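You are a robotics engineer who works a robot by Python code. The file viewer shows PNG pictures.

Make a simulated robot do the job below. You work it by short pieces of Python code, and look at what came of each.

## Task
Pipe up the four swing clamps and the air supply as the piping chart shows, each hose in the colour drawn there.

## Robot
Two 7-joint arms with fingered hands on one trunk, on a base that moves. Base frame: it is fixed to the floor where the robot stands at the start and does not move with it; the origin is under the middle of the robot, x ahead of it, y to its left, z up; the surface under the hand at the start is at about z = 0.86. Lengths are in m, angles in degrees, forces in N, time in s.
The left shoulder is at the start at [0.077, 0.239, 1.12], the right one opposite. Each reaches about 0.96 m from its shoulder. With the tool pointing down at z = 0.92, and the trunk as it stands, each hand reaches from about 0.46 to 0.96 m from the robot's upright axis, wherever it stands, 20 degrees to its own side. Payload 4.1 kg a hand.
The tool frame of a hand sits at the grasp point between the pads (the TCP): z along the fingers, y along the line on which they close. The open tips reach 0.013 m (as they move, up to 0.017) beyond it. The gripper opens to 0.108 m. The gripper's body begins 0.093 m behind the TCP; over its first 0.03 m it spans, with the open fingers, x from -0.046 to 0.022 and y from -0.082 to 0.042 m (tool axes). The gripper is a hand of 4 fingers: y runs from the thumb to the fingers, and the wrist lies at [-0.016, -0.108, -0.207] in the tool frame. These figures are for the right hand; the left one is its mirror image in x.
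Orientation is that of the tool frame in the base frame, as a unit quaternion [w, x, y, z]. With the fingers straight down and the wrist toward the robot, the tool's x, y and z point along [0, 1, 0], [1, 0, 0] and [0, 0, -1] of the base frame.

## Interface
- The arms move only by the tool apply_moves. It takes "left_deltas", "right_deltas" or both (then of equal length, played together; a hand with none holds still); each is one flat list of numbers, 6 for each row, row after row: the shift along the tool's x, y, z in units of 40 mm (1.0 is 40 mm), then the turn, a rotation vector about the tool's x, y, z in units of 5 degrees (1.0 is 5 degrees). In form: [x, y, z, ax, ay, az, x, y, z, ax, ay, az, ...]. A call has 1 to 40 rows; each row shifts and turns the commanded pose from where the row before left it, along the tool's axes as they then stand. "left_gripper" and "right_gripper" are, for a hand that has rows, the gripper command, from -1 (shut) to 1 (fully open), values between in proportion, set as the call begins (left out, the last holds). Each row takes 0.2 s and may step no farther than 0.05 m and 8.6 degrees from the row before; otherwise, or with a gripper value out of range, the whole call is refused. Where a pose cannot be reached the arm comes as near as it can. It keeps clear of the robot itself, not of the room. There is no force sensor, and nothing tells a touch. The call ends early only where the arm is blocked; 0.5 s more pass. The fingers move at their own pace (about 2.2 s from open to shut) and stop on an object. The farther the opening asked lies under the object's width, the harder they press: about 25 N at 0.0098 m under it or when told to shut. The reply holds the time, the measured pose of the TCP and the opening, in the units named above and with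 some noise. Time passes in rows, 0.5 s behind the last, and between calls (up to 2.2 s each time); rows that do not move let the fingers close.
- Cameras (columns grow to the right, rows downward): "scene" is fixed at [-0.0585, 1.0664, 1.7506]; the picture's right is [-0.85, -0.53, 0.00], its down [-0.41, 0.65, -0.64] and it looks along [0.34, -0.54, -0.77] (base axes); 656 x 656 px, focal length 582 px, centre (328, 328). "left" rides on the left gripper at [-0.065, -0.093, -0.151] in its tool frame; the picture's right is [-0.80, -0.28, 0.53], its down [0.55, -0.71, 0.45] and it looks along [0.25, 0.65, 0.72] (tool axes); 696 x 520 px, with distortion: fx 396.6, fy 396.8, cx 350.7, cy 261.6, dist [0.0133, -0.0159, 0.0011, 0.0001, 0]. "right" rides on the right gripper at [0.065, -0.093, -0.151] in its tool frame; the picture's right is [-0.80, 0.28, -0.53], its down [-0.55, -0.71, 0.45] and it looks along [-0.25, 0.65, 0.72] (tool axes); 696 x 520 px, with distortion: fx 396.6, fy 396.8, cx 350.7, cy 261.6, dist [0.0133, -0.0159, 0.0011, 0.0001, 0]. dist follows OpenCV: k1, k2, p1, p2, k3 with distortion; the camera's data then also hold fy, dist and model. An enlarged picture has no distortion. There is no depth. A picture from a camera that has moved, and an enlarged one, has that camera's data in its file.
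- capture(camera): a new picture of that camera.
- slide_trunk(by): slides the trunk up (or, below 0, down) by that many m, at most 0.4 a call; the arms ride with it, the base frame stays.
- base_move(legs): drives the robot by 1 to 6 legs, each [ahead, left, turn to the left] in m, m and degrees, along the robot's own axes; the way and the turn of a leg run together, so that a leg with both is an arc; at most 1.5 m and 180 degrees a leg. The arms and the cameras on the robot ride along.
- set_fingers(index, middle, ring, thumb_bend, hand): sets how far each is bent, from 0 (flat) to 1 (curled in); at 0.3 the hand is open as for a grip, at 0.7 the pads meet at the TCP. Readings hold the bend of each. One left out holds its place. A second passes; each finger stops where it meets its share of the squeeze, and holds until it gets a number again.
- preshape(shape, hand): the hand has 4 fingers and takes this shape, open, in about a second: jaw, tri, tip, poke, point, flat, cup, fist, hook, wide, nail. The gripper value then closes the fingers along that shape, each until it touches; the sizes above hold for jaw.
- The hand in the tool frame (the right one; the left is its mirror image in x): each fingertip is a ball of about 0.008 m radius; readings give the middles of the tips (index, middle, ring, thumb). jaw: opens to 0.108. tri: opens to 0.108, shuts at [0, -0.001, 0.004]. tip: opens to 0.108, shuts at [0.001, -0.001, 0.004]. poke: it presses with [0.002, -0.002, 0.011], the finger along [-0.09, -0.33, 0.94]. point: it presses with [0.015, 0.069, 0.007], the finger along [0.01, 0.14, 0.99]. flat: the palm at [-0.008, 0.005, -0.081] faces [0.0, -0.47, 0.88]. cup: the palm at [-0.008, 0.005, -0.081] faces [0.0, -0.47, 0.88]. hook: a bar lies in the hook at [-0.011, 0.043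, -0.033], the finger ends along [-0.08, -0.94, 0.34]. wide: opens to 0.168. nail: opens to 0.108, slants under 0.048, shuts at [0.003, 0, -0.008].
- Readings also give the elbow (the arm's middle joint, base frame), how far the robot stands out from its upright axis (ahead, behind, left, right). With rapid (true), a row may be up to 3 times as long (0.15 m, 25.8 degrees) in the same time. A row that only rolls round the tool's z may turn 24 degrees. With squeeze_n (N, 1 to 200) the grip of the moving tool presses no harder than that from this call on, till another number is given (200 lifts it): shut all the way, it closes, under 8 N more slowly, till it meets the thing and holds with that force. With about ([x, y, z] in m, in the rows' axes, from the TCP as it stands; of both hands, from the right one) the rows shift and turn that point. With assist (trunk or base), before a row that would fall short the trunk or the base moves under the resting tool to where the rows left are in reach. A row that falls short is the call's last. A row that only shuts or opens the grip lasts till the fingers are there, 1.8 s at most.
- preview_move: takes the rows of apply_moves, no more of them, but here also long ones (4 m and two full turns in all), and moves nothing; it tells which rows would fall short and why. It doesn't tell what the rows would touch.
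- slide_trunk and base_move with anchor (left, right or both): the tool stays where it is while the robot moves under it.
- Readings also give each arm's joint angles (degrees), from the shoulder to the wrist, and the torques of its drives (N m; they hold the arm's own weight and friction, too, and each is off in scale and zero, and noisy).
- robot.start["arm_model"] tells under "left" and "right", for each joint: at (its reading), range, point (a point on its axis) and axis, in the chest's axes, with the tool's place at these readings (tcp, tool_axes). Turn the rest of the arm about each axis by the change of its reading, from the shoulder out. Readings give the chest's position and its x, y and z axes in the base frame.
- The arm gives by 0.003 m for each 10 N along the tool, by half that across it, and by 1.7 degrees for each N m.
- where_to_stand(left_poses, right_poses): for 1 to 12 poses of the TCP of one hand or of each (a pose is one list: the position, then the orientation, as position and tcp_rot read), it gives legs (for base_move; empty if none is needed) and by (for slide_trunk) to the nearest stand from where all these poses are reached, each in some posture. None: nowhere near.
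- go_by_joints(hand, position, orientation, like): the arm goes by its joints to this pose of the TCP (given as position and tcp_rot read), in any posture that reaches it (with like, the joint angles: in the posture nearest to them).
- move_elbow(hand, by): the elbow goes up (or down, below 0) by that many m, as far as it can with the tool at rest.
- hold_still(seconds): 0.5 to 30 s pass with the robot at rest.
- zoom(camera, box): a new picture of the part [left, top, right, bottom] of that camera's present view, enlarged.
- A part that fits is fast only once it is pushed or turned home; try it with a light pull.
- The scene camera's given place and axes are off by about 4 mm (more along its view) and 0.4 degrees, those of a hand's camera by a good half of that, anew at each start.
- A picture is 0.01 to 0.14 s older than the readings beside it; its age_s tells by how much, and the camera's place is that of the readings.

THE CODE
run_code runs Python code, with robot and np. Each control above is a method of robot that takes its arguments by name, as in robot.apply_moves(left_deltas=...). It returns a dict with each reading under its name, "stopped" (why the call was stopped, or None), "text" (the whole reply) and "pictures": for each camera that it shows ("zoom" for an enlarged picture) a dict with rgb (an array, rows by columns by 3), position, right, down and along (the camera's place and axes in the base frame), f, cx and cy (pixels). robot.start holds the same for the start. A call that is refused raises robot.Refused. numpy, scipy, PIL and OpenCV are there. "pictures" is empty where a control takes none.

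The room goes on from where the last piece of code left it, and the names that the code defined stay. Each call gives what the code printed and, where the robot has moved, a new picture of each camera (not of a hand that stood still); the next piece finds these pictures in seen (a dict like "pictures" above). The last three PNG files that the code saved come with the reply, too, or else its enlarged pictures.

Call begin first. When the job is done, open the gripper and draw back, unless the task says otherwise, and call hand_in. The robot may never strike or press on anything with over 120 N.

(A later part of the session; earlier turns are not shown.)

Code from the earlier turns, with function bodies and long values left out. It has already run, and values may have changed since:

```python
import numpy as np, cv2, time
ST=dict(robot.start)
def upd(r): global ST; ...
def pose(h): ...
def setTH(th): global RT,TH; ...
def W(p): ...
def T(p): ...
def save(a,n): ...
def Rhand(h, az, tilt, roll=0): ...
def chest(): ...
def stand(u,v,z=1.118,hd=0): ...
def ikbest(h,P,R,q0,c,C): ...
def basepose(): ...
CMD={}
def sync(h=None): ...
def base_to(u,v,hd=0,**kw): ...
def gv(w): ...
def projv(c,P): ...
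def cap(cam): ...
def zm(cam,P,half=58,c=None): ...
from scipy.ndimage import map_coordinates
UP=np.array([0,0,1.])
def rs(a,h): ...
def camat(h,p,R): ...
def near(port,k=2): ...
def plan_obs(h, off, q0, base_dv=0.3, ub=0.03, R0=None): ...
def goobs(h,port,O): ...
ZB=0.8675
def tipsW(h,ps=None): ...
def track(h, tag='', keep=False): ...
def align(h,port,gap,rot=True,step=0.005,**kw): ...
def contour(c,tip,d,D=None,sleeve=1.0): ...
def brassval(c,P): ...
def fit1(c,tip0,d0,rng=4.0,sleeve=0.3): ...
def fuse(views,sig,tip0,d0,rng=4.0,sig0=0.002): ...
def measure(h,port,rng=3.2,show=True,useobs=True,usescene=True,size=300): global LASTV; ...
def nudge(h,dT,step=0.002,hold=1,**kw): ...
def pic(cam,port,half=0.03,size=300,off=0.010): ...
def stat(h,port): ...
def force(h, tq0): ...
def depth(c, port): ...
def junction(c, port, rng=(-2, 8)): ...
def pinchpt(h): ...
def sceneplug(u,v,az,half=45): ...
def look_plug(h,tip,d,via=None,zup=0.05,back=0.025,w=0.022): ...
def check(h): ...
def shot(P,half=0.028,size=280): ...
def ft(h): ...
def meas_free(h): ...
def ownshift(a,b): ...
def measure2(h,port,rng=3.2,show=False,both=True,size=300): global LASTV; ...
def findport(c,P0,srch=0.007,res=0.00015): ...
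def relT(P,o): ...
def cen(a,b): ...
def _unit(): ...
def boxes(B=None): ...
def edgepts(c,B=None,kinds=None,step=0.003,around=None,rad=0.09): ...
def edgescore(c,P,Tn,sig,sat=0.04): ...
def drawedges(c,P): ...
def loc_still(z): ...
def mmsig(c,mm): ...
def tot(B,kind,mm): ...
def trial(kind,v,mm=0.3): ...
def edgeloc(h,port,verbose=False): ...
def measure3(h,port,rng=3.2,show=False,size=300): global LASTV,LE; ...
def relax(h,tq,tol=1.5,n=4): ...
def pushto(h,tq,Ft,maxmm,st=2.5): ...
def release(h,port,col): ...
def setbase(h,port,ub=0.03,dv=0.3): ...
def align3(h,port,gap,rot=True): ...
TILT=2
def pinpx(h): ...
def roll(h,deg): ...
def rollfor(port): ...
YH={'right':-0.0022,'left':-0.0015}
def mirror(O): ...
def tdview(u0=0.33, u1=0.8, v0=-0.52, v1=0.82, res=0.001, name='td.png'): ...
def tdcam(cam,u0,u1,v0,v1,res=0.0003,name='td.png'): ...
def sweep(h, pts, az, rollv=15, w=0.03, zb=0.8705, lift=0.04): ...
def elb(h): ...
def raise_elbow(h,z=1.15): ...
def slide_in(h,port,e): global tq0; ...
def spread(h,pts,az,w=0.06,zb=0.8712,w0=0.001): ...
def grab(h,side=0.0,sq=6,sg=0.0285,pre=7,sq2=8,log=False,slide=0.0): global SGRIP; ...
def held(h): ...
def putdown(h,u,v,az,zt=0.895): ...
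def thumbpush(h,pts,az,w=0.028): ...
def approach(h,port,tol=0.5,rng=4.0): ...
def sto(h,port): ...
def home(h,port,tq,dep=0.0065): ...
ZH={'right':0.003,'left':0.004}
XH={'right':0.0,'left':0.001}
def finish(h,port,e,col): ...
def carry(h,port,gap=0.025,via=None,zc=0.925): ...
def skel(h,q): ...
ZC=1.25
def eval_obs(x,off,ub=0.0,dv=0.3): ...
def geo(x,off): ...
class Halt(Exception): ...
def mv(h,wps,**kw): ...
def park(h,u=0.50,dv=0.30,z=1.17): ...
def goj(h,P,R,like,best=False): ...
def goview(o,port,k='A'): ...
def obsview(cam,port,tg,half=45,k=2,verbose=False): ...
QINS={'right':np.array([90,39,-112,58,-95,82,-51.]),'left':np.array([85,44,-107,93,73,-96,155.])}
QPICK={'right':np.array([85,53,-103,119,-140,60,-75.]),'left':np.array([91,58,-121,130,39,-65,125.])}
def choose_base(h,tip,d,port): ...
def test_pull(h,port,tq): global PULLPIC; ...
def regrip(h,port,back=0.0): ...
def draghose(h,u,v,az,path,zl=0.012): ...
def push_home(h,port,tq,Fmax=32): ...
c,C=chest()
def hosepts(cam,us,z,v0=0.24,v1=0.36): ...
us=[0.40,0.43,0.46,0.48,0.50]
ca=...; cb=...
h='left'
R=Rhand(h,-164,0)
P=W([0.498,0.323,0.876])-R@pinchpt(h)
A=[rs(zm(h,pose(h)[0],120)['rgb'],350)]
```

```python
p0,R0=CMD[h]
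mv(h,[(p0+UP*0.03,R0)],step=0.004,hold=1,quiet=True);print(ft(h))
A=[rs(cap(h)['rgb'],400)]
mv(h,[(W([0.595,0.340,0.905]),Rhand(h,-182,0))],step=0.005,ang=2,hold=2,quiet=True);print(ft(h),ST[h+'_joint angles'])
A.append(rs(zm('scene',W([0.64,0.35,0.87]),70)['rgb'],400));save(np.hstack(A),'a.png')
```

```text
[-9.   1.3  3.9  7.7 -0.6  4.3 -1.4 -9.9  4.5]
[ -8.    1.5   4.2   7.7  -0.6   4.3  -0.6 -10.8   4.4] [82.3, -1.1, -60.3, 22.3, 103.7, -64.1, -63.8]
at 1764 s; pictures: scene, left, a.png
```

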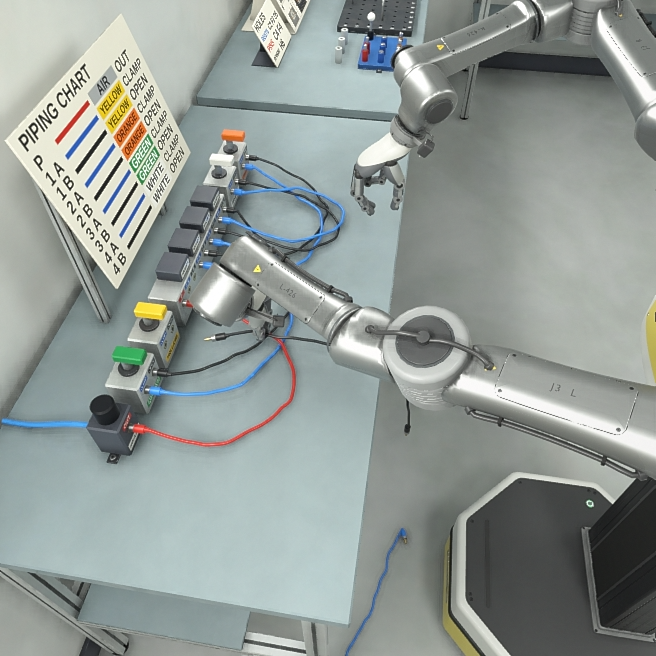

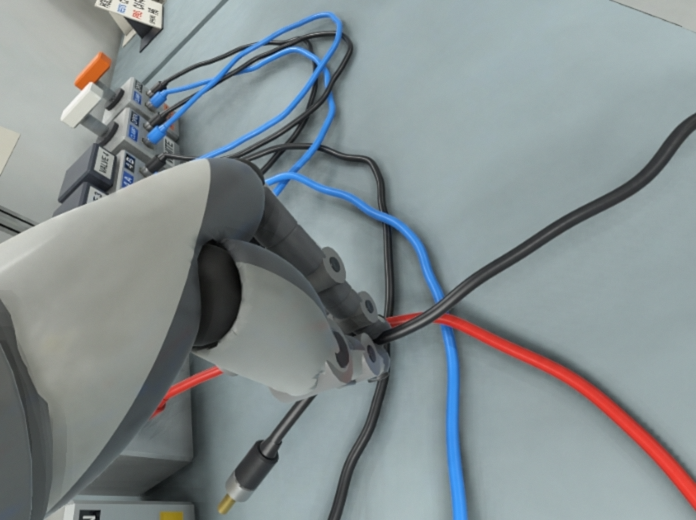

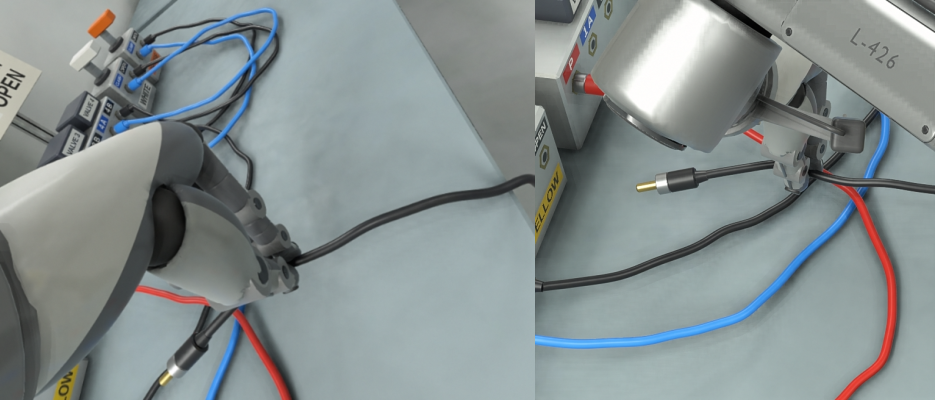

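```python
mv(h,[(W([0.593,0.342,0.884]),Rhand(h,-182,3))],step=0.003,ang=1,hold=2,quiet=True);print(ft(h),ST[h+'_joint angles'],tipsW(h)[:,2])
A=[rs(zm('scene',W([0.64,0.35,0.87]),60)['rgb'],400)]
upd(robot.apply_moves(**{h+'_deltas':[0]*6*5,h+'_gripper':gv(0.006)}));print(ft(h))
A.append(rs(zm('scene',W([0.64,0.35,0.87]),60)['rgb'],400));save(np.hstack(A),'a.png')
```

```text
[ -8.    1.5   4.2   7.7  -0.6   4.3  -0.6 -10.8   4.4] [82.7, -5.2, -47.3, 14.1, 93.1, -67.4, -68.1] [0.8945 0.8943 0.8942]
[ -9.9  11.1   4.3   9.9  11.1   3.9  -0.7 -11.6   2. ]
at 1770 s; pictures: scene, left, a.png
```

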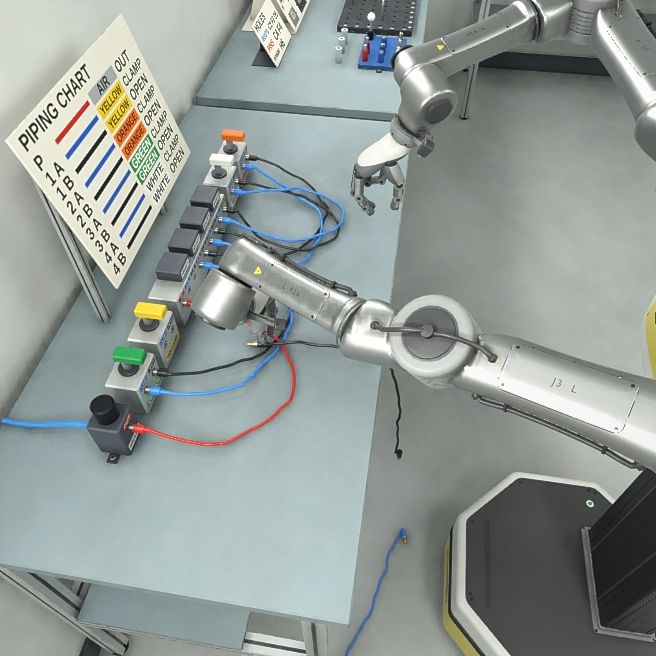

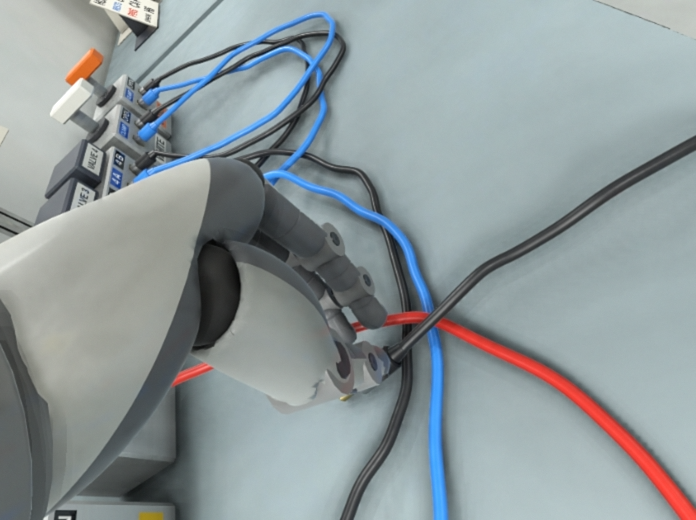

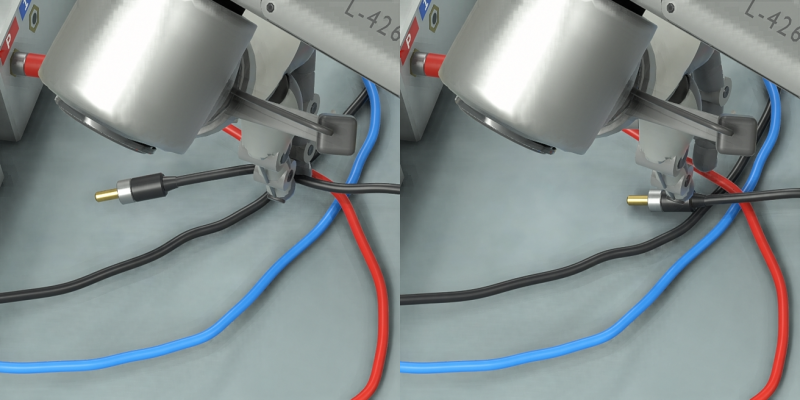

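```python
mv(h,[(W([0.56,0.36,0.96]),Rhand(h,-170,0))],step=0.01,hold=1,quiet=True)
tdview(0.30,0.76,0.15,0.55,0.0006)
print(ZH,XH,YH,ZB,TILT,QINS,QPICK)
```

```text
{'right': 0.003, 'left': 0.004} {'right': 0.0, 'left': 0.001} {'right': -0.0022, 'left': -0.0015} 0.8675 2 {'right': array([  90.,   39., -112.,   58.,  -95.,   82.,  -51.]), 'left': array([  85.,   44., -107.,   93.,   73.,  -96.,  155.])} {'right': array([  85.,   53., -103.,  119., -140.,   60.,  -75.]), 'left': array([  91.,   58., -121.,  130.,   39.,  -65.,  125.])}
at 1775 s; pictures: scene, left, td.png
```

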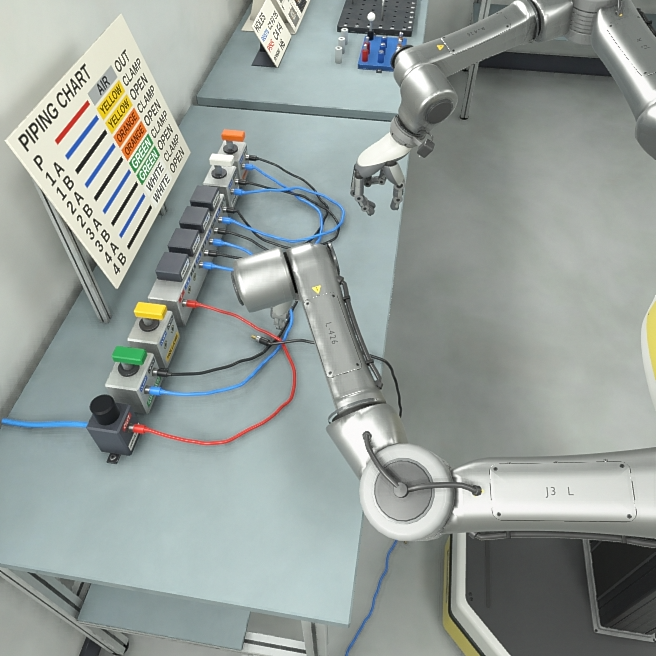

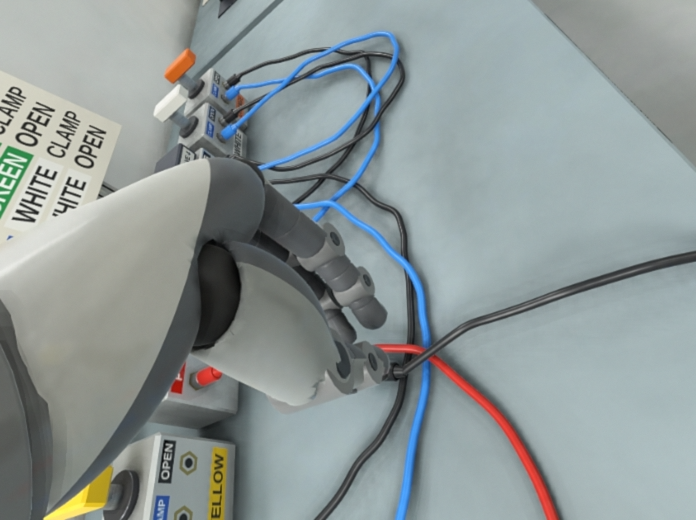

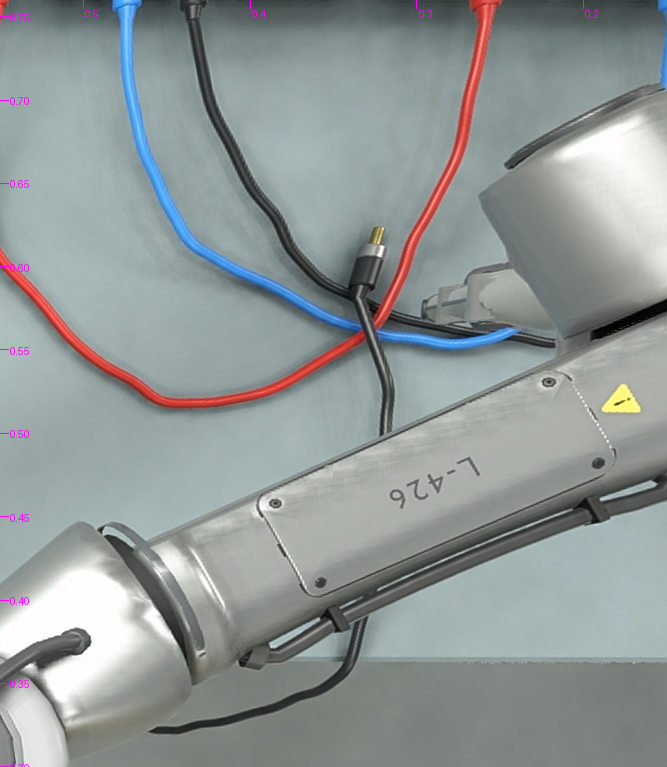

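```python
def segd(A_,B_):
    s=np.linspace(0,1,12)[:,None]
    PA=np.vstack([a+(b-a)*s for a,b in zip(A_[:-1],A_[1:])]);PB=np.vstack([a+(b-a)*s for a,b in zip(B_[:-1],B_[1:])])
    D=np.linalg.norm(PA[:,None]-PB[None],axis=2);i=np.unravel_index(D.argmin(),D.shape);return round(D.min(),3),np.round(PA[i[0]],2),np.round(PB[i[1]],2)
for ub,vb in[(-0.04,0.62),(-0.06,0.55),(-0.04,0.70)]:
  c,C=stand(ub,vb,ZC)
  for ro in(0,-20,20):
    Rl=Rhand('left',-180,0,ro);ql,el,ml,jl=ikbest('left',W([0.495,0.34,0.885]),Rl,np.array([85.,20,-100,90,90,-30,-20]),c,C)
    Rr=Rhand('right',0,TILT);qr,er,mr,jr=ikbest('right',W([0.68,0.35,0.871]),Rr,QINS['right'],c,C)
    print(ub,vb,ro,np.round(ql),round(el,2),np.round(qr),round(er,2),segd(skel('left',ql),skel('right',qr)))
print(np.round(skel('left',ql),2),np.round(skel('right',qr),2))
```

```text
-0.04 0.62 0 [ 84.   6. -91.  78.  84. -34.  -0.] 0.0 [  86.   32. -112.   51.  -96.   81.  -50.] 0.0 (np.float64(0.11), array([0.51, 0.45, 1.09]), array([0.6 , 0.4 , 1.14]))
-0.04 0.62 -20 [ 89.  -7. -89.  61.  92. -56.  -6.] 0.0 [  86.   32. -112.   51.  -96.   81.  -50.] 0.0 (np.float64(0.079), array([0.51, 0.37, 1.12]), array([0.57, 0.37, 1.17]))
-0.04 0.62 20 [ 75.  13. -91.  85.  77. -15.  -1.] 0.0 [  86.   32. -112.   51.  -96.   81.  -50.] 0.0 (np.float64(0.153), array([0.51, 0.48, 1.02]), array([0.63, 0.43, 1.1 ]))
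-0.06 0.55 0 [ 85.  15. -96.  86.  88. -30.  -2.] 0.0 [  86.   22. -113.   39.  -91.   83.  -53.] 0.0 (np.float64(0.105), array([0.51, 0.45, 1.09]), array([0.59, 0.4 , 1.14]))
-0.06 0.55 -20 [ 87.   5. -90.  74.  90. -55.  -4.] 0.0 [  86.   22. -113.   39.  -91.   83.  -53.] 0.0 (np.float64(0.069), array([0.51, 0.37, 1.12]), array([0.55, 0.36, 1.17]))
-0.06 0.55 20 [ 76.  22. -92.  91.  89. -13. -14.] 0.0 [  86.   22. -113.   39.  -91.   83.  -53.] 0.0 (np.float64(0.151), array([0.51, 0.48, 1.02]), array([0.63, 0.43, 1.1 ]))
-0.04 0.7 0 [ 86.  -9. -88.  57.  95. -37. -11.] 0.0 [  83.   40. -109.   53. -100.   78.  -55.] 0.0 (np.float64(0.103), array([0.51, 0.45, 1.09]), array([0.59, 0.41, 1.14]))
-0.04 0.7 -20 [ 91. -23. -85.  35.  96. -57. -17.] 1.34 [  83.   40. -109.   53. -100.   78.  -55.] 0.0 (np.float64(0.081), array([0.5 , 0.39, 1.12]), array([0.56, 0.38, 1.17]))
-0.04 0.7 20 [ 79.  -0. -90.  69.  91. -16. -13.] 0.0 [  83.   40. -109.   53. -100.   78.  -55.] 0.0 (np.float64(0.15), array([0.51, 0.49, 1.03]), array([0.63, 0.44, 1.1 ]))
[[0.4  0.81 1.16]
 [0.43 0.72 1.12]
 [0.51 0.51 1.04]
 [0.51 0.47 1.01]
 [0.49 0.34 0.89]] [[0.41 0.33 1.26]
 [0.51 0.34 1.22]
 [0.66 0.46 1.08]
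 [0.66 0.43 1.03]
 [0.68 0.35 0.87]]
at 1775 s; pictures: none, as the robot has not moved
```

```python
mv('left',[(W([0.47,0.38,1.0]),Rhand('left',-178,0,20))],step=0.015,hold=1,quiet=True,grip=gv(0.028),squeeze_n=200)
mv('right',[(W([0.42,0.02,1.03]),Rhand('right',90,0,0))],step=0.02,quiet=True)
cs=zm('scene',W([0.44,0.32,0.87]),70);cr=zm('right',W([0.44,0.32,0.88]),200);cl=zm('left',W([0.41,0.32,0.88]),200)
save(np.hstack([rs(x['rgb'],400) for x in(cs,cr,cl)]),'a.png')
```

```text
at 1779 s; pictures: scene, right, left, a.png
```

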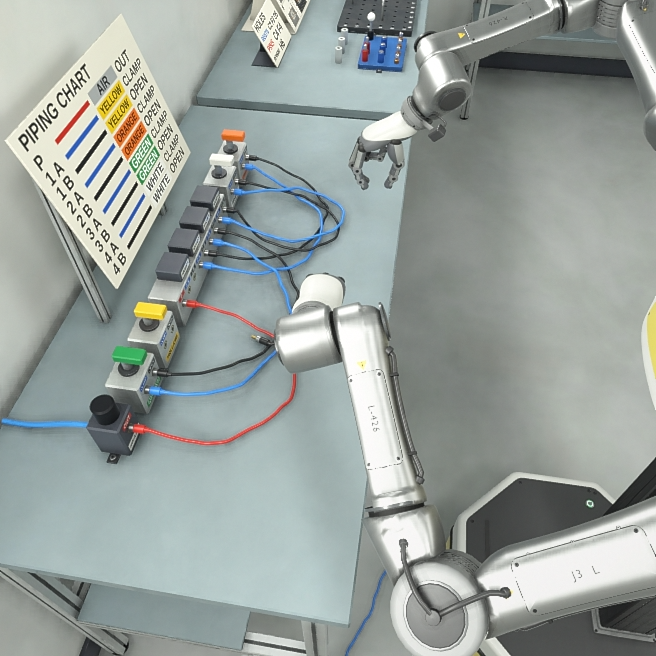

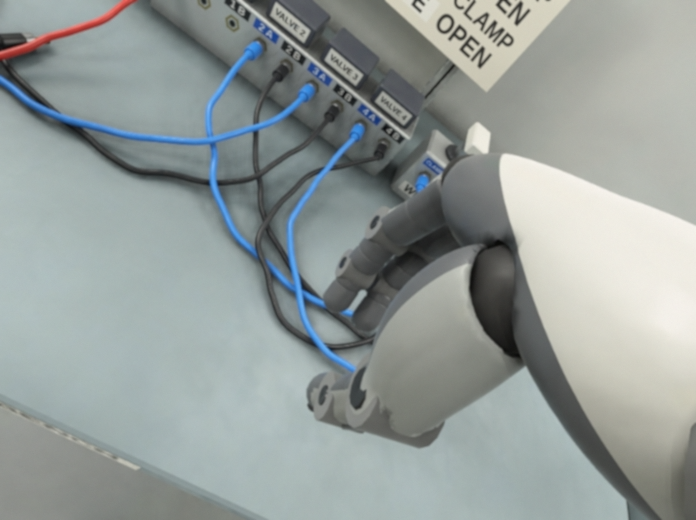

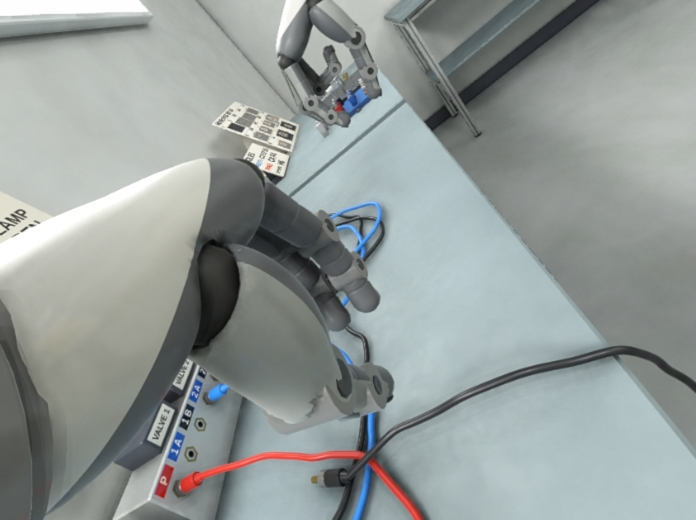

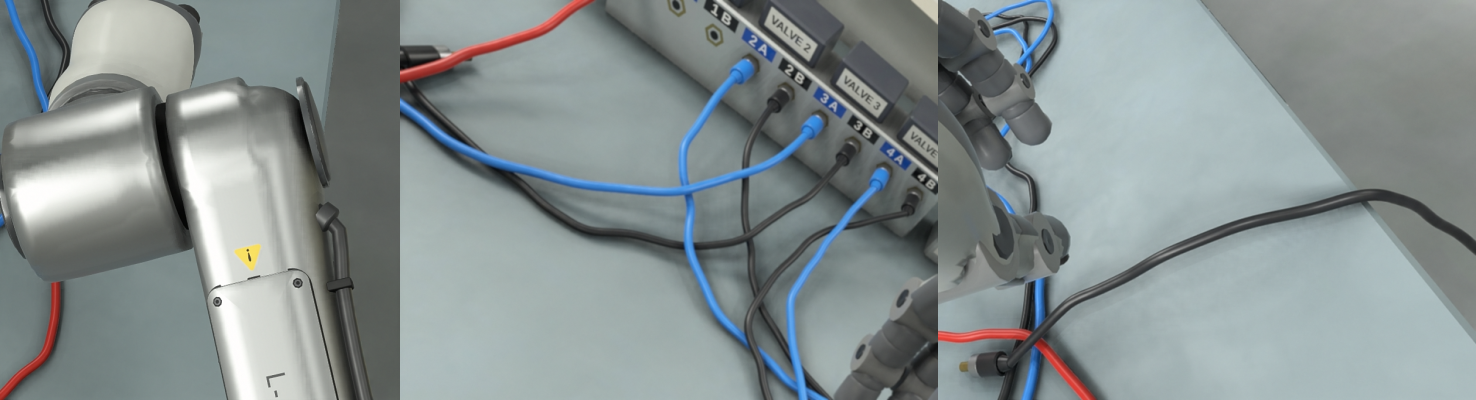

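```python
base_to(-0.15,0.62);base_to(-0.04,0.62)
mv('right',[(W([0.50,0.05,1.05]),Rhand('right',70,0,0))],step=0.02,quiet=True)
mv('left',[(W([0.46,0.38,0.98]),Rhand('left',-178,0,20))],step=0.015,hold=2,quiet=True);c1=zm('left',W([0.43,0.33,0.88]),200)
mv('left',[(W([0.46,0.27,0.98]),Rhand('left',-178,0,0))],step=0.015,hold=2,quiet=True);c2=zm('left',W([0.43,0.33,0.88]),200)
def tri_hose(cams,us,v0=0.28,v1=0.38,z0=0.86,z1=0.91):
    G=[cv2.GaussianBlur(c['rgb'].astype('f4').max(2),(0,0),4) for c in cams];out=[]
    vs,zs=np.meshgrid(np.arange(v0,v1,0.0005),np.arange(z0,z1,0.0005))
    for u in us:
        P=np.stack([np.full(vs.shape,u),vs,zs],-1)@RT.T;S=0
        for c,g in zip(cams,G):
            uv=projv(c,P);S=S+map_coordinates(g,[uv[...,1],uv[...,0]],order=1,cval=255)
        m=S<S.min()+25;out.append((u,round(float(vs[m].mean()),4),round(float(zs[m].mean()),4),int(S.min()),int(m.sum())))
    return out
for r in tri_hose([c1,c2],[0.37,0.38,0.39,0.40,0.41,0.42,0.44,0.46]): print(r)
save(np.hstack([rs(x['rgb'],450) for x in(c1,c2)]),'a.png')
```

```text
base (array([-0.1469,  0.6232]), np.float64(-0.20000000000000284))
base (array([-0.0418,  0.6167]), np.float64(0.3999999999999986))
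(0.37, 0.3362, 0.8639, 137, 139)
(0.38, 0.3357, 0.8664, 144, 174)
(0.39, 0.3357, 0.8705, 144, 152)
(0.4, 0.3356, 0.875, 145, 137)
(0.41, 0.3354, 0.8788, 148, 121)
(0.42, 0.3351, 0.8816, 152, 109)
(0.44, 0.334, 0.8836, 167, 111)
(0.46, 0.3331, 0.8838, 206, 138)
at 1790 s; pictures: scene, right, left, a.png
```

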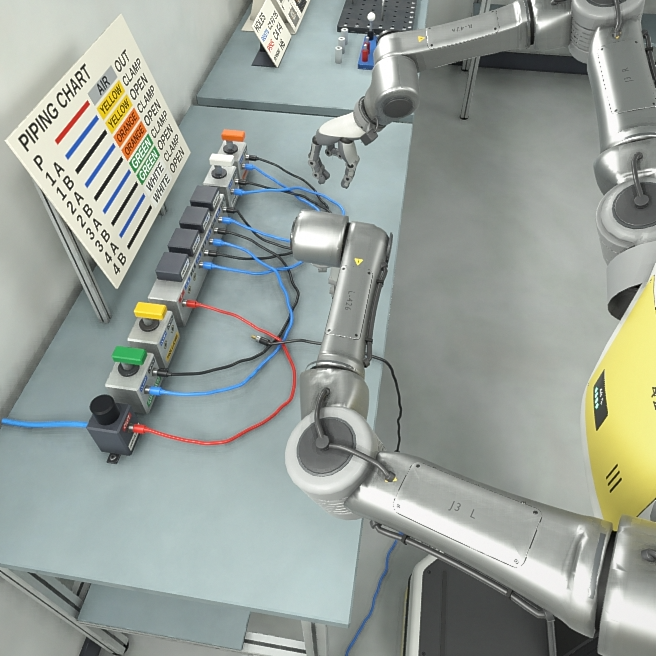

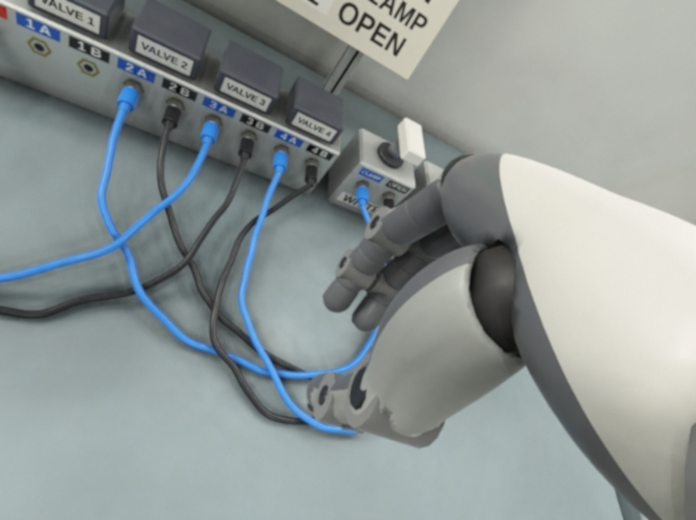

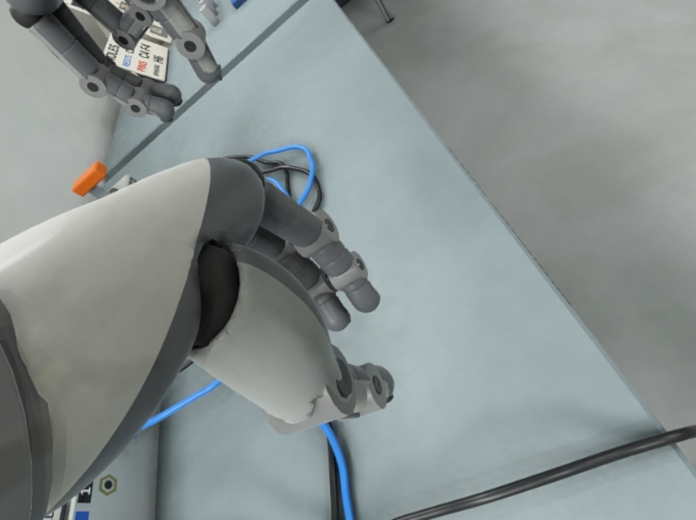

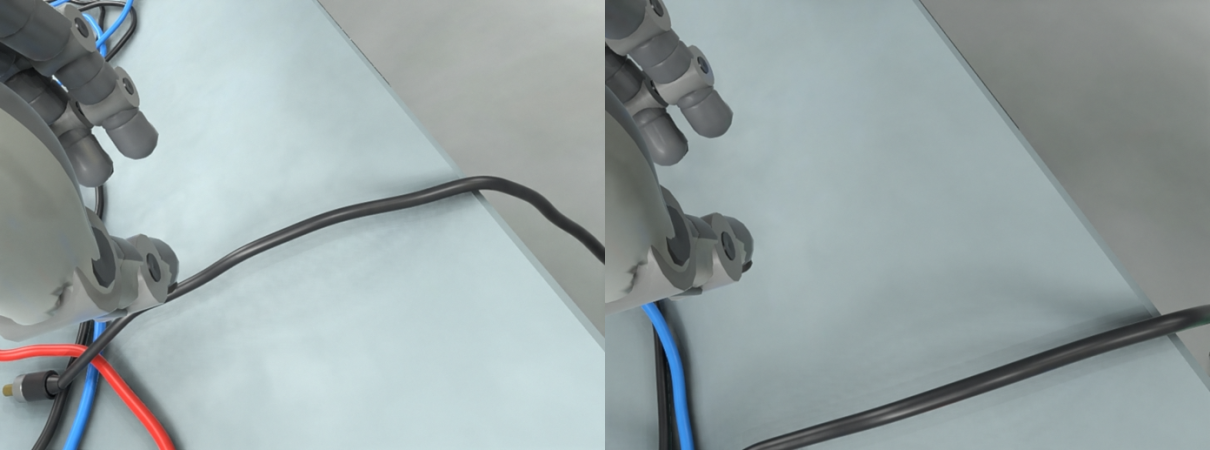

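```python
h='left';R=Rhand(h,-183,-10,10);P=W([0.417,0.335,0.8752])-R@pinchpt(h)
mv(h,[(P+UP*0.06,R),(P+UP*0.025,R)],step=0.012,hold=1,quiet=True);mv(h,[(P,R)],step=0.005,hold=2,frm='meas',quiet=True);print(tipsW(h)@RT)
A=[rs(zm(h,pose(h)[0],120)['rgb'],350)]
upd(robot.apply_moves(**{h+'_deltas':[0]*6*6,h+'_gripper':-1,'squeeze_n':12}));print('closed',ST[h+'_grip_width'],ft(h))
A.append(rs(zm(h,pose(h)[0],120)['rgb'],350))
mv(h,[(W([0.43,0.336,0.886]),Rhand(h,-190,-5,18)),(W([0.485,0.342,0.890]),Rhand(h,-192,-3,25))],step=0.004,ang=2,hold=2,quiet=True);print(ft(h),ST[h+'_joint angles'])
A.append(rs(zm('scene',W([0.62,0.35,0.87]),60)['rgb'],350));save(np.hstack(A),'a.png')
```

```text
[[0.4065 0.3111 0.8763]
 [0.4266 0.312  0.879 ]
 [0.419  0.3555 0.8715]]
closed 0.0 [-10.    5.8   5.2   8.7   3.6   3.6  -1.3  -7.3   5.2]
[-10.    5.8   5.2   8.7   3.6   3.6  -0.6  -6.1   5.1] [66.0, 12.0, -74.9, 83.0, 98.9, -28.3, -41.1]
at 1802 s; pictures: scene, left, a.png
```

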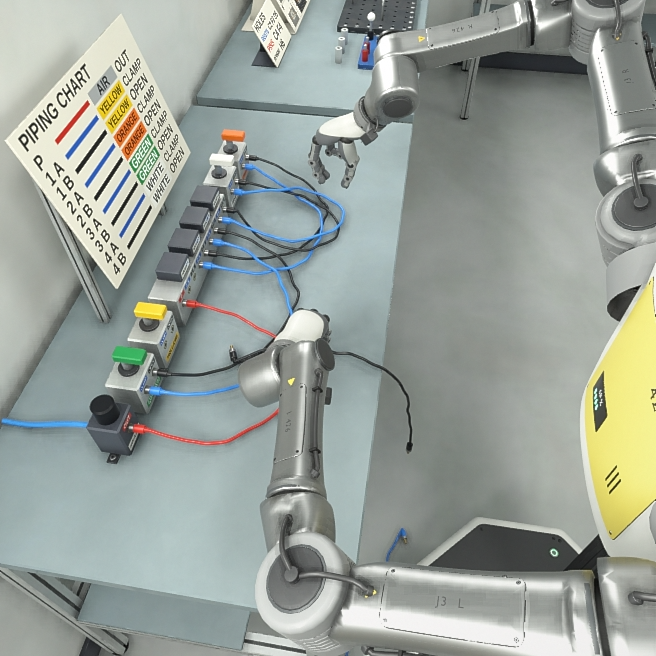

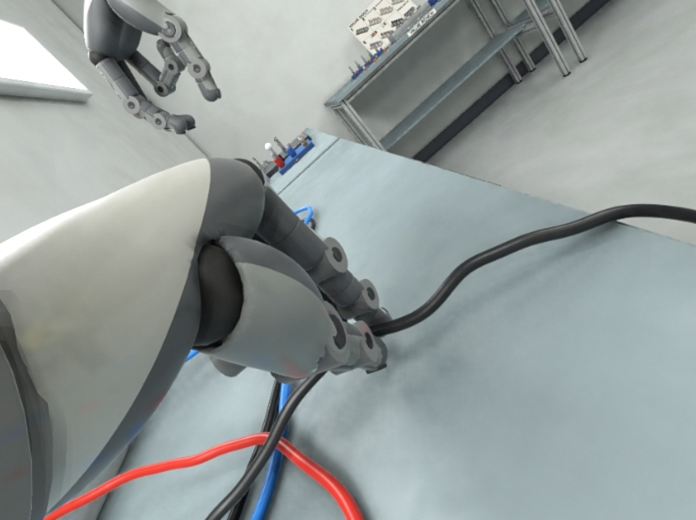

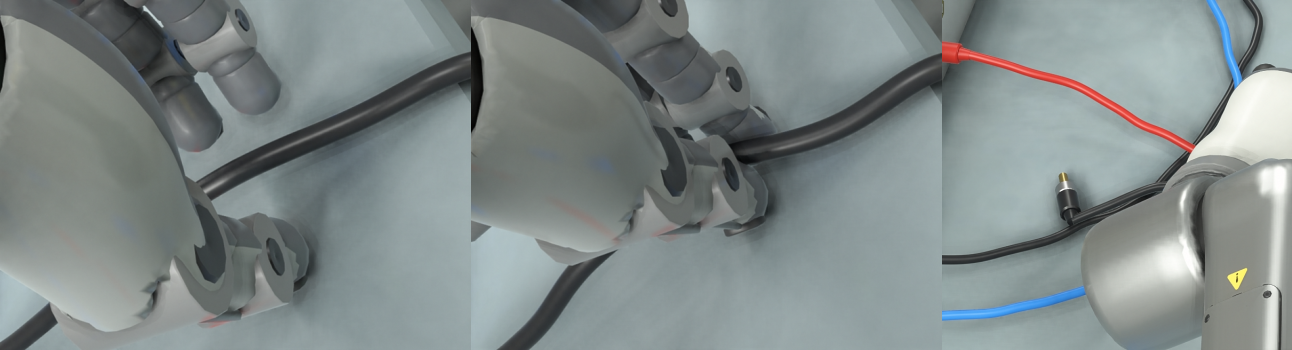

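```python
mv(h,[(W([0.445,0.335,0.892]),Rhand(h,-197,-3,25))],step=0.004,ang=2,hold=2,quiet=True);print(ft(h))
A=[rs(zm('scene',W([0.62,0.35,0.87]),60)['rgb'],400)]
mv('right',[(W([0.55,0.15,1.02]),Rhand('right',60,0,0))],step=0.02,hold=2,quiet=True)
tdcam('right',0.52,0.72,0.26,0.46,res=0.0004);save(np.hstack(A),'a.png')
```

```text
[-10.    5.8   5.2   8.7   3.6   3.6  -0.6  -6.1   5.1]
at 1808 s; pictures: scene, right, left, td.png, a.png
```

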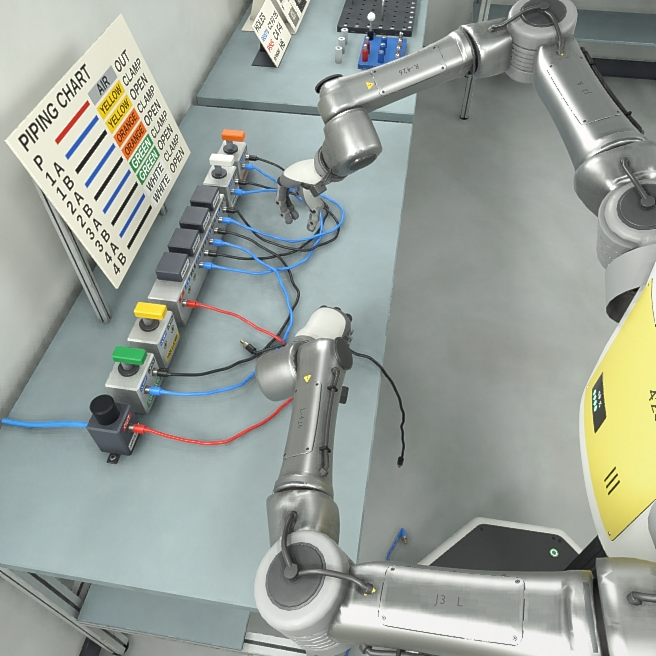

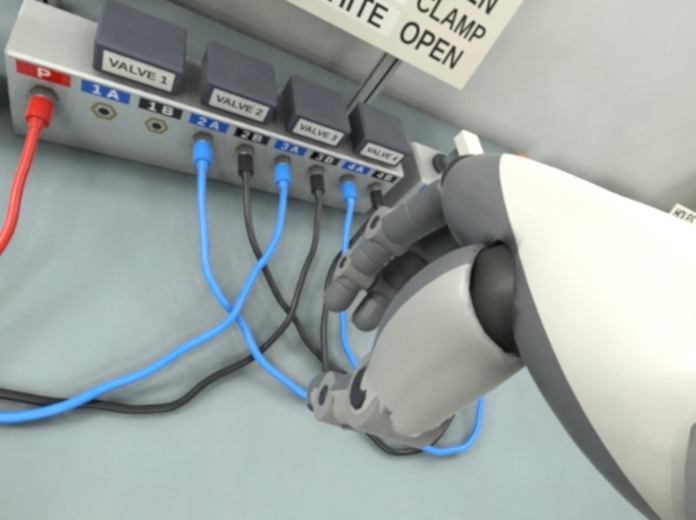

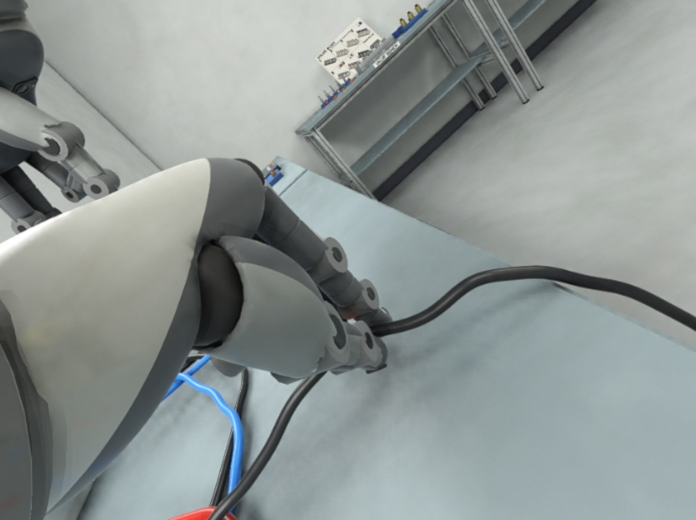

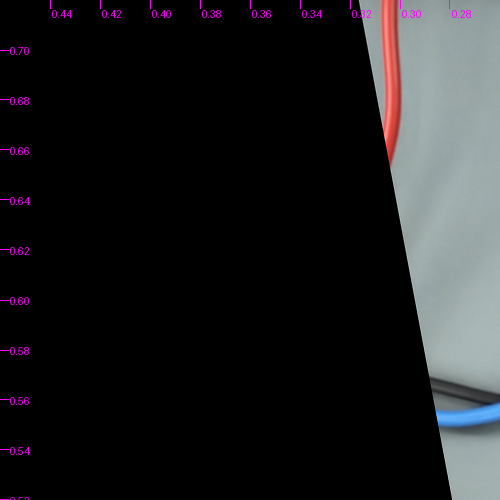

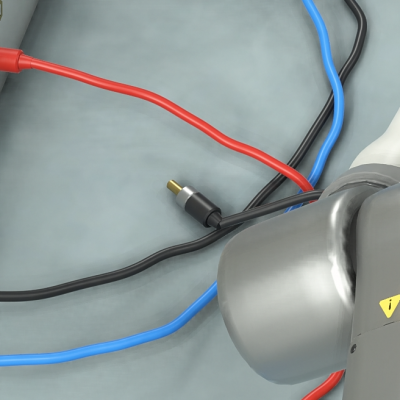

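```python
mv(h,[(W([0.447,0.335,0.925]),Rhand(h,-197,-10,25))],step=0.004,ang=2,hold=2,quiet=True)
A=[rs(zm('scene',W([0.62,0.35,0.89]),60)['rgb'],400)]
mv(h,[(W([0.478,0.295,0.925]),Rhand(h,-186,-10,25))],step=0.004,ang=1.5,hold=2,quiet=True);print(ft(h))
A.append(rs(zm('scene',W([0.62,0.35,0.89]),60)['rgb'],400));save(np.hstack(A),'a.png')
```

```text
[-10.    5.8   5.2   8.7   3.6   3.6  -0.6  -6.1   5.1]
at 1818 s; pictures: scene, left, a.png
```

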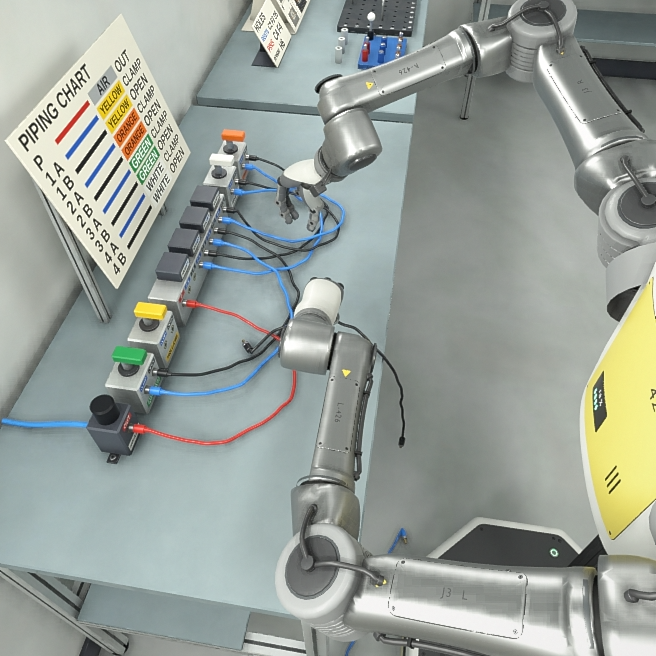

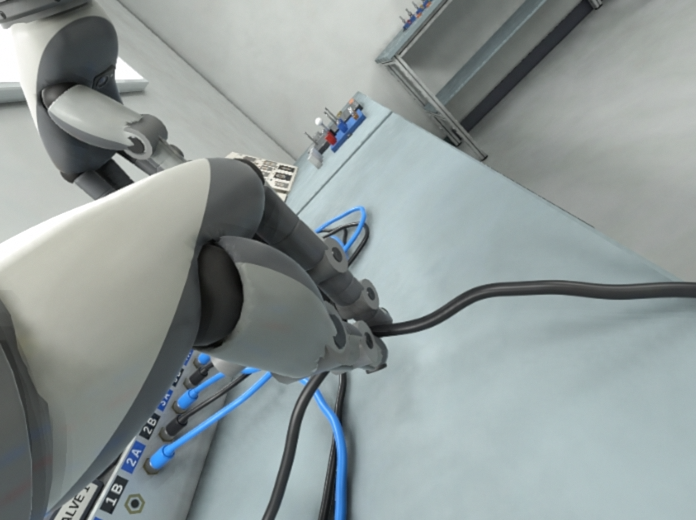

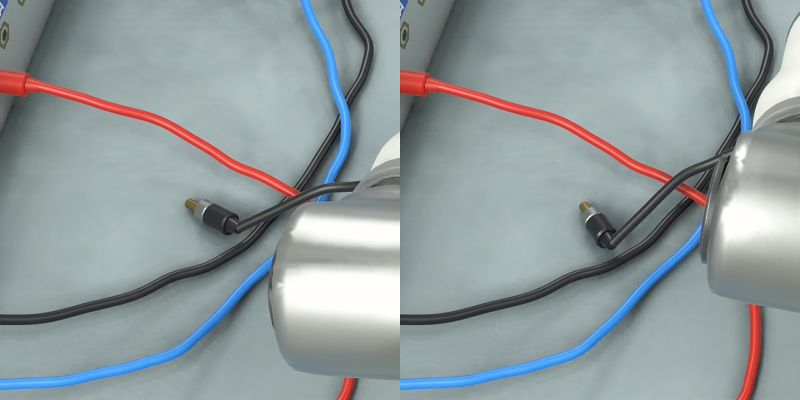

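```python
mv(h,[(W([0.50,0.31,0.905]),Rhand(h,-200,-6,25)),(W([0.535,0.315,0.892]),Rhand(h,-205,-3,25))],step=0.004,ang=2,hold=2,quiet=True)
A=[rs(zm('scene',W([0.64,0.35,0.88]),60)['rgb'],400)];save(np.hstack(A),'a.png')
```

```text
at 1826 s; pictures: scene, left, a.png
```

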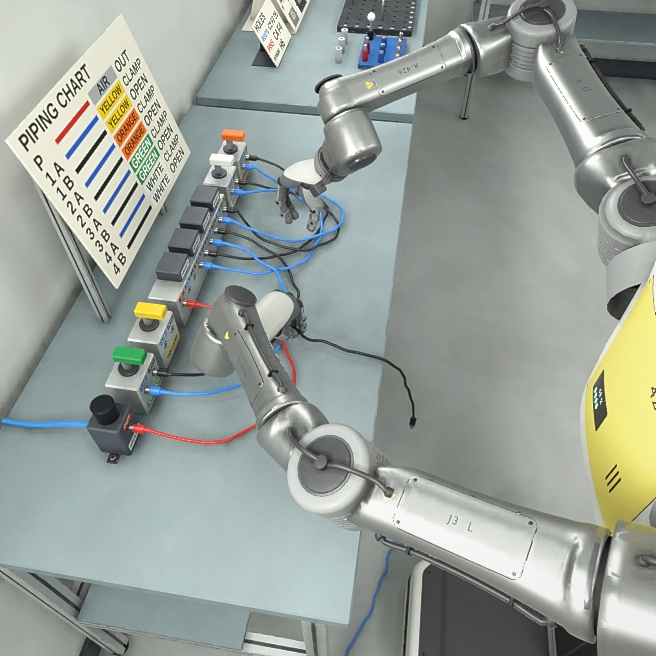

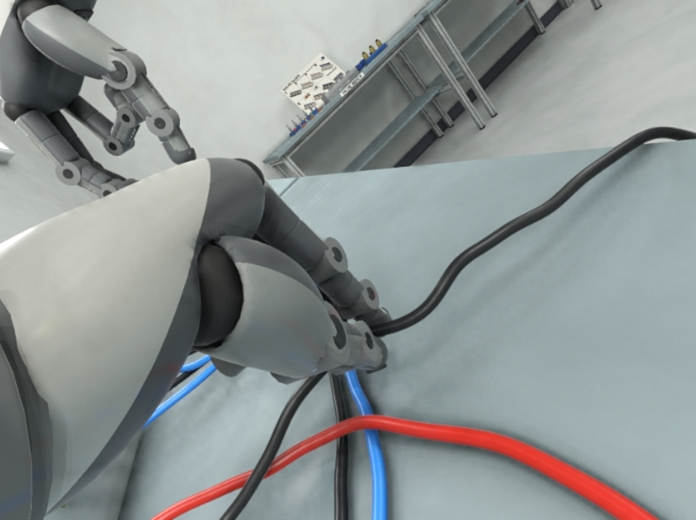

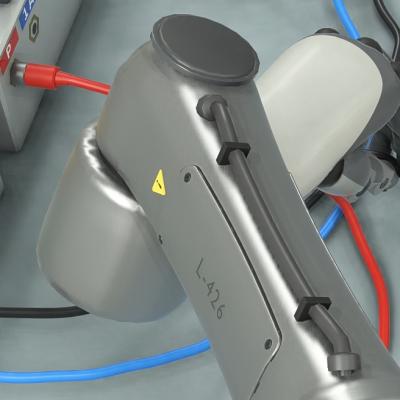

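```python
mv(h,[(W([0.478,0.305,0.888]),Rhand(h,-197,-3,25))],step=0.004,ang=2,hold=1,quiet=True)
mv('right',[(W([0.63,0.21,1.0]),Rhand('right',75,0,0))],step=0.015,hold=2,quiet=True)
tdcam('right',0.54,0.74,0.26,0.46,res=0.0004)
```

```text
at 1835 s; pictures: scene, right, left, td.png
```

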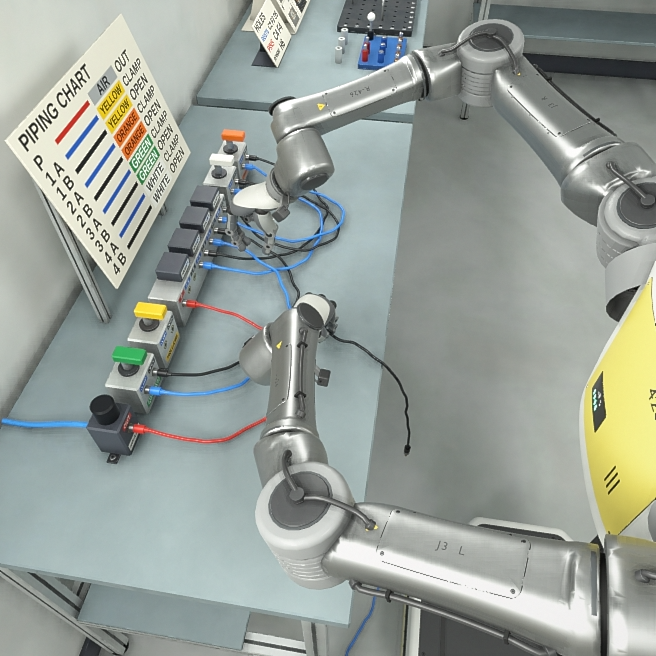

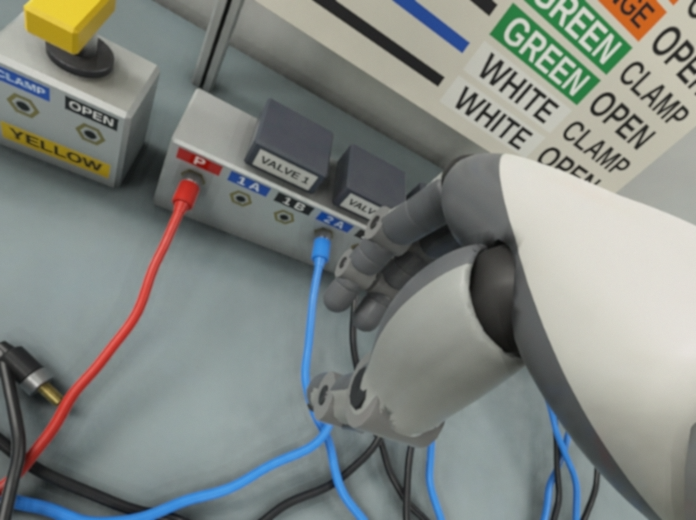

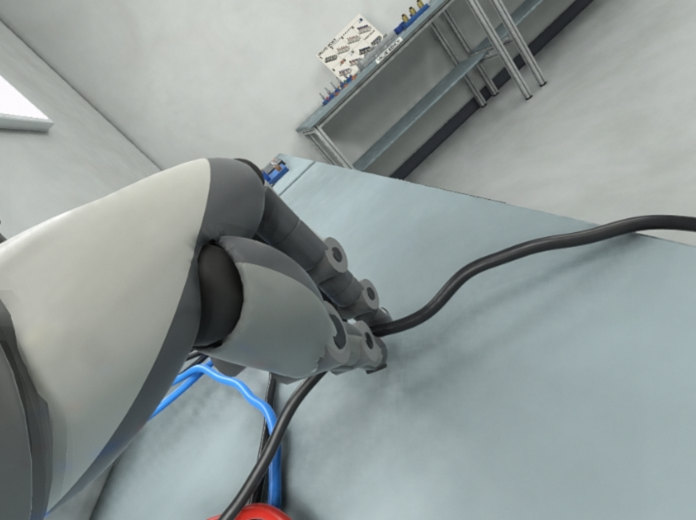

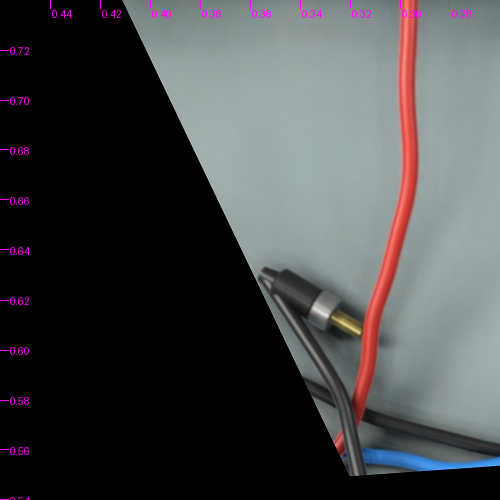

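```python
mv('right',[(W([0.58,0.10,1.04]),Rhand('right',90,0,0))],step=0.02,quiet=True)
mv('left',[(W([0.50,0.30,0.895]),Rhand('left',-185,-3,15))],step=0.004,ang=2,hold=1,quiet=True)
base_to(-0.04,0.55,anchor='left') if False else None
r=upd(robot.base_move(legs=[[-0.06,0,0],[-0.05,-0.17,0]],anchor='left'));sync();print(basepose(),r['stopped'],T(pose('left')[0]),T(pose('right')[0]),ft('left'),ST['left_joint angles'])
c,C=chest();q0=np.array(ST['right_joint angles'])
for az,P in[(110,[0.385,0.37,0.87]),(100,[0.40,0.2,0.87]),(70,[0.43,0.0,0.87]),(50,[0.47,-0.16,0.87])]:
    q,e,m,j=ikbest('right',W(P),Rhand('right',az,0,12),QPICK['right'],c,C);print(np.round(q),round(e,2),round(m),segd(skel('left',np.array(ST['left_joint angles'])),skel('right',q)))
print(np.round(T(camat('left',*pose('left'))['position']),3))
c1=zm('left',W([0.38,0.33,0.87]),150);c2=zm('scene',W([0.38,0.33,0.87]),50)
for r in tri_hose([c1,c2],[0.37,0.38,0.39,0.40],z1=0.895): print(r)
save(np.hstack([rs(x['rgb'],450) for x in(c1,c2)]),'a.png')
```

```text
(array([-0.1528,  0.445 ]), np.float64(-0.10000000000000142)) None [0.5019 0.2977 0.8943] [ 0.4712 -0.0719  1.0396] [-10.    5.8   5.2   8.7   3.6   3.6  -0.6  -6.1   5.1] [78.7, 22.3, -84.6, 72.6, 125.1, -31.9, -56.5]
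[  89.   43. -105.  104. -120.   48. -105.] 0.0 40 (np.float64(0.134), array([0.5 , 0.33, 0.93]), array([0.38, 0.36, 0.92]))
[  84.   65. -108.  106. -118.   41. -115.] 0.0 38 (np.float64(0.142), array([0.5, 0.3, 0.9]), array([0.4 , 0.2 , 0.87]))
[  77.   79. -106.   91. -107.   39. -118.] 0.0 41 (np.float64(0.306), array([0.5, 0.3, 0.9]), array([0.43, 0.  , 0.87]))
[  67.   79. -100.   64.  -88.   40. -134.] 0.0 38 (np.float64(0.455), array([0.5, 0.3, 0.9]), array([ 0.46, -0.16,  0.92]))
[0.437 0.435 1.015]
(0.37, 0.33, 0.8648, 123, 126)
(0.38, 0.337, 0.8797, 120, 507)
(0.39, 0.3329, 0.8812, 125, 511)
(0.4, 0.3293, 0.8829, 128, 384)
at 1847 s; pictures: scene, right, left, a.png
```

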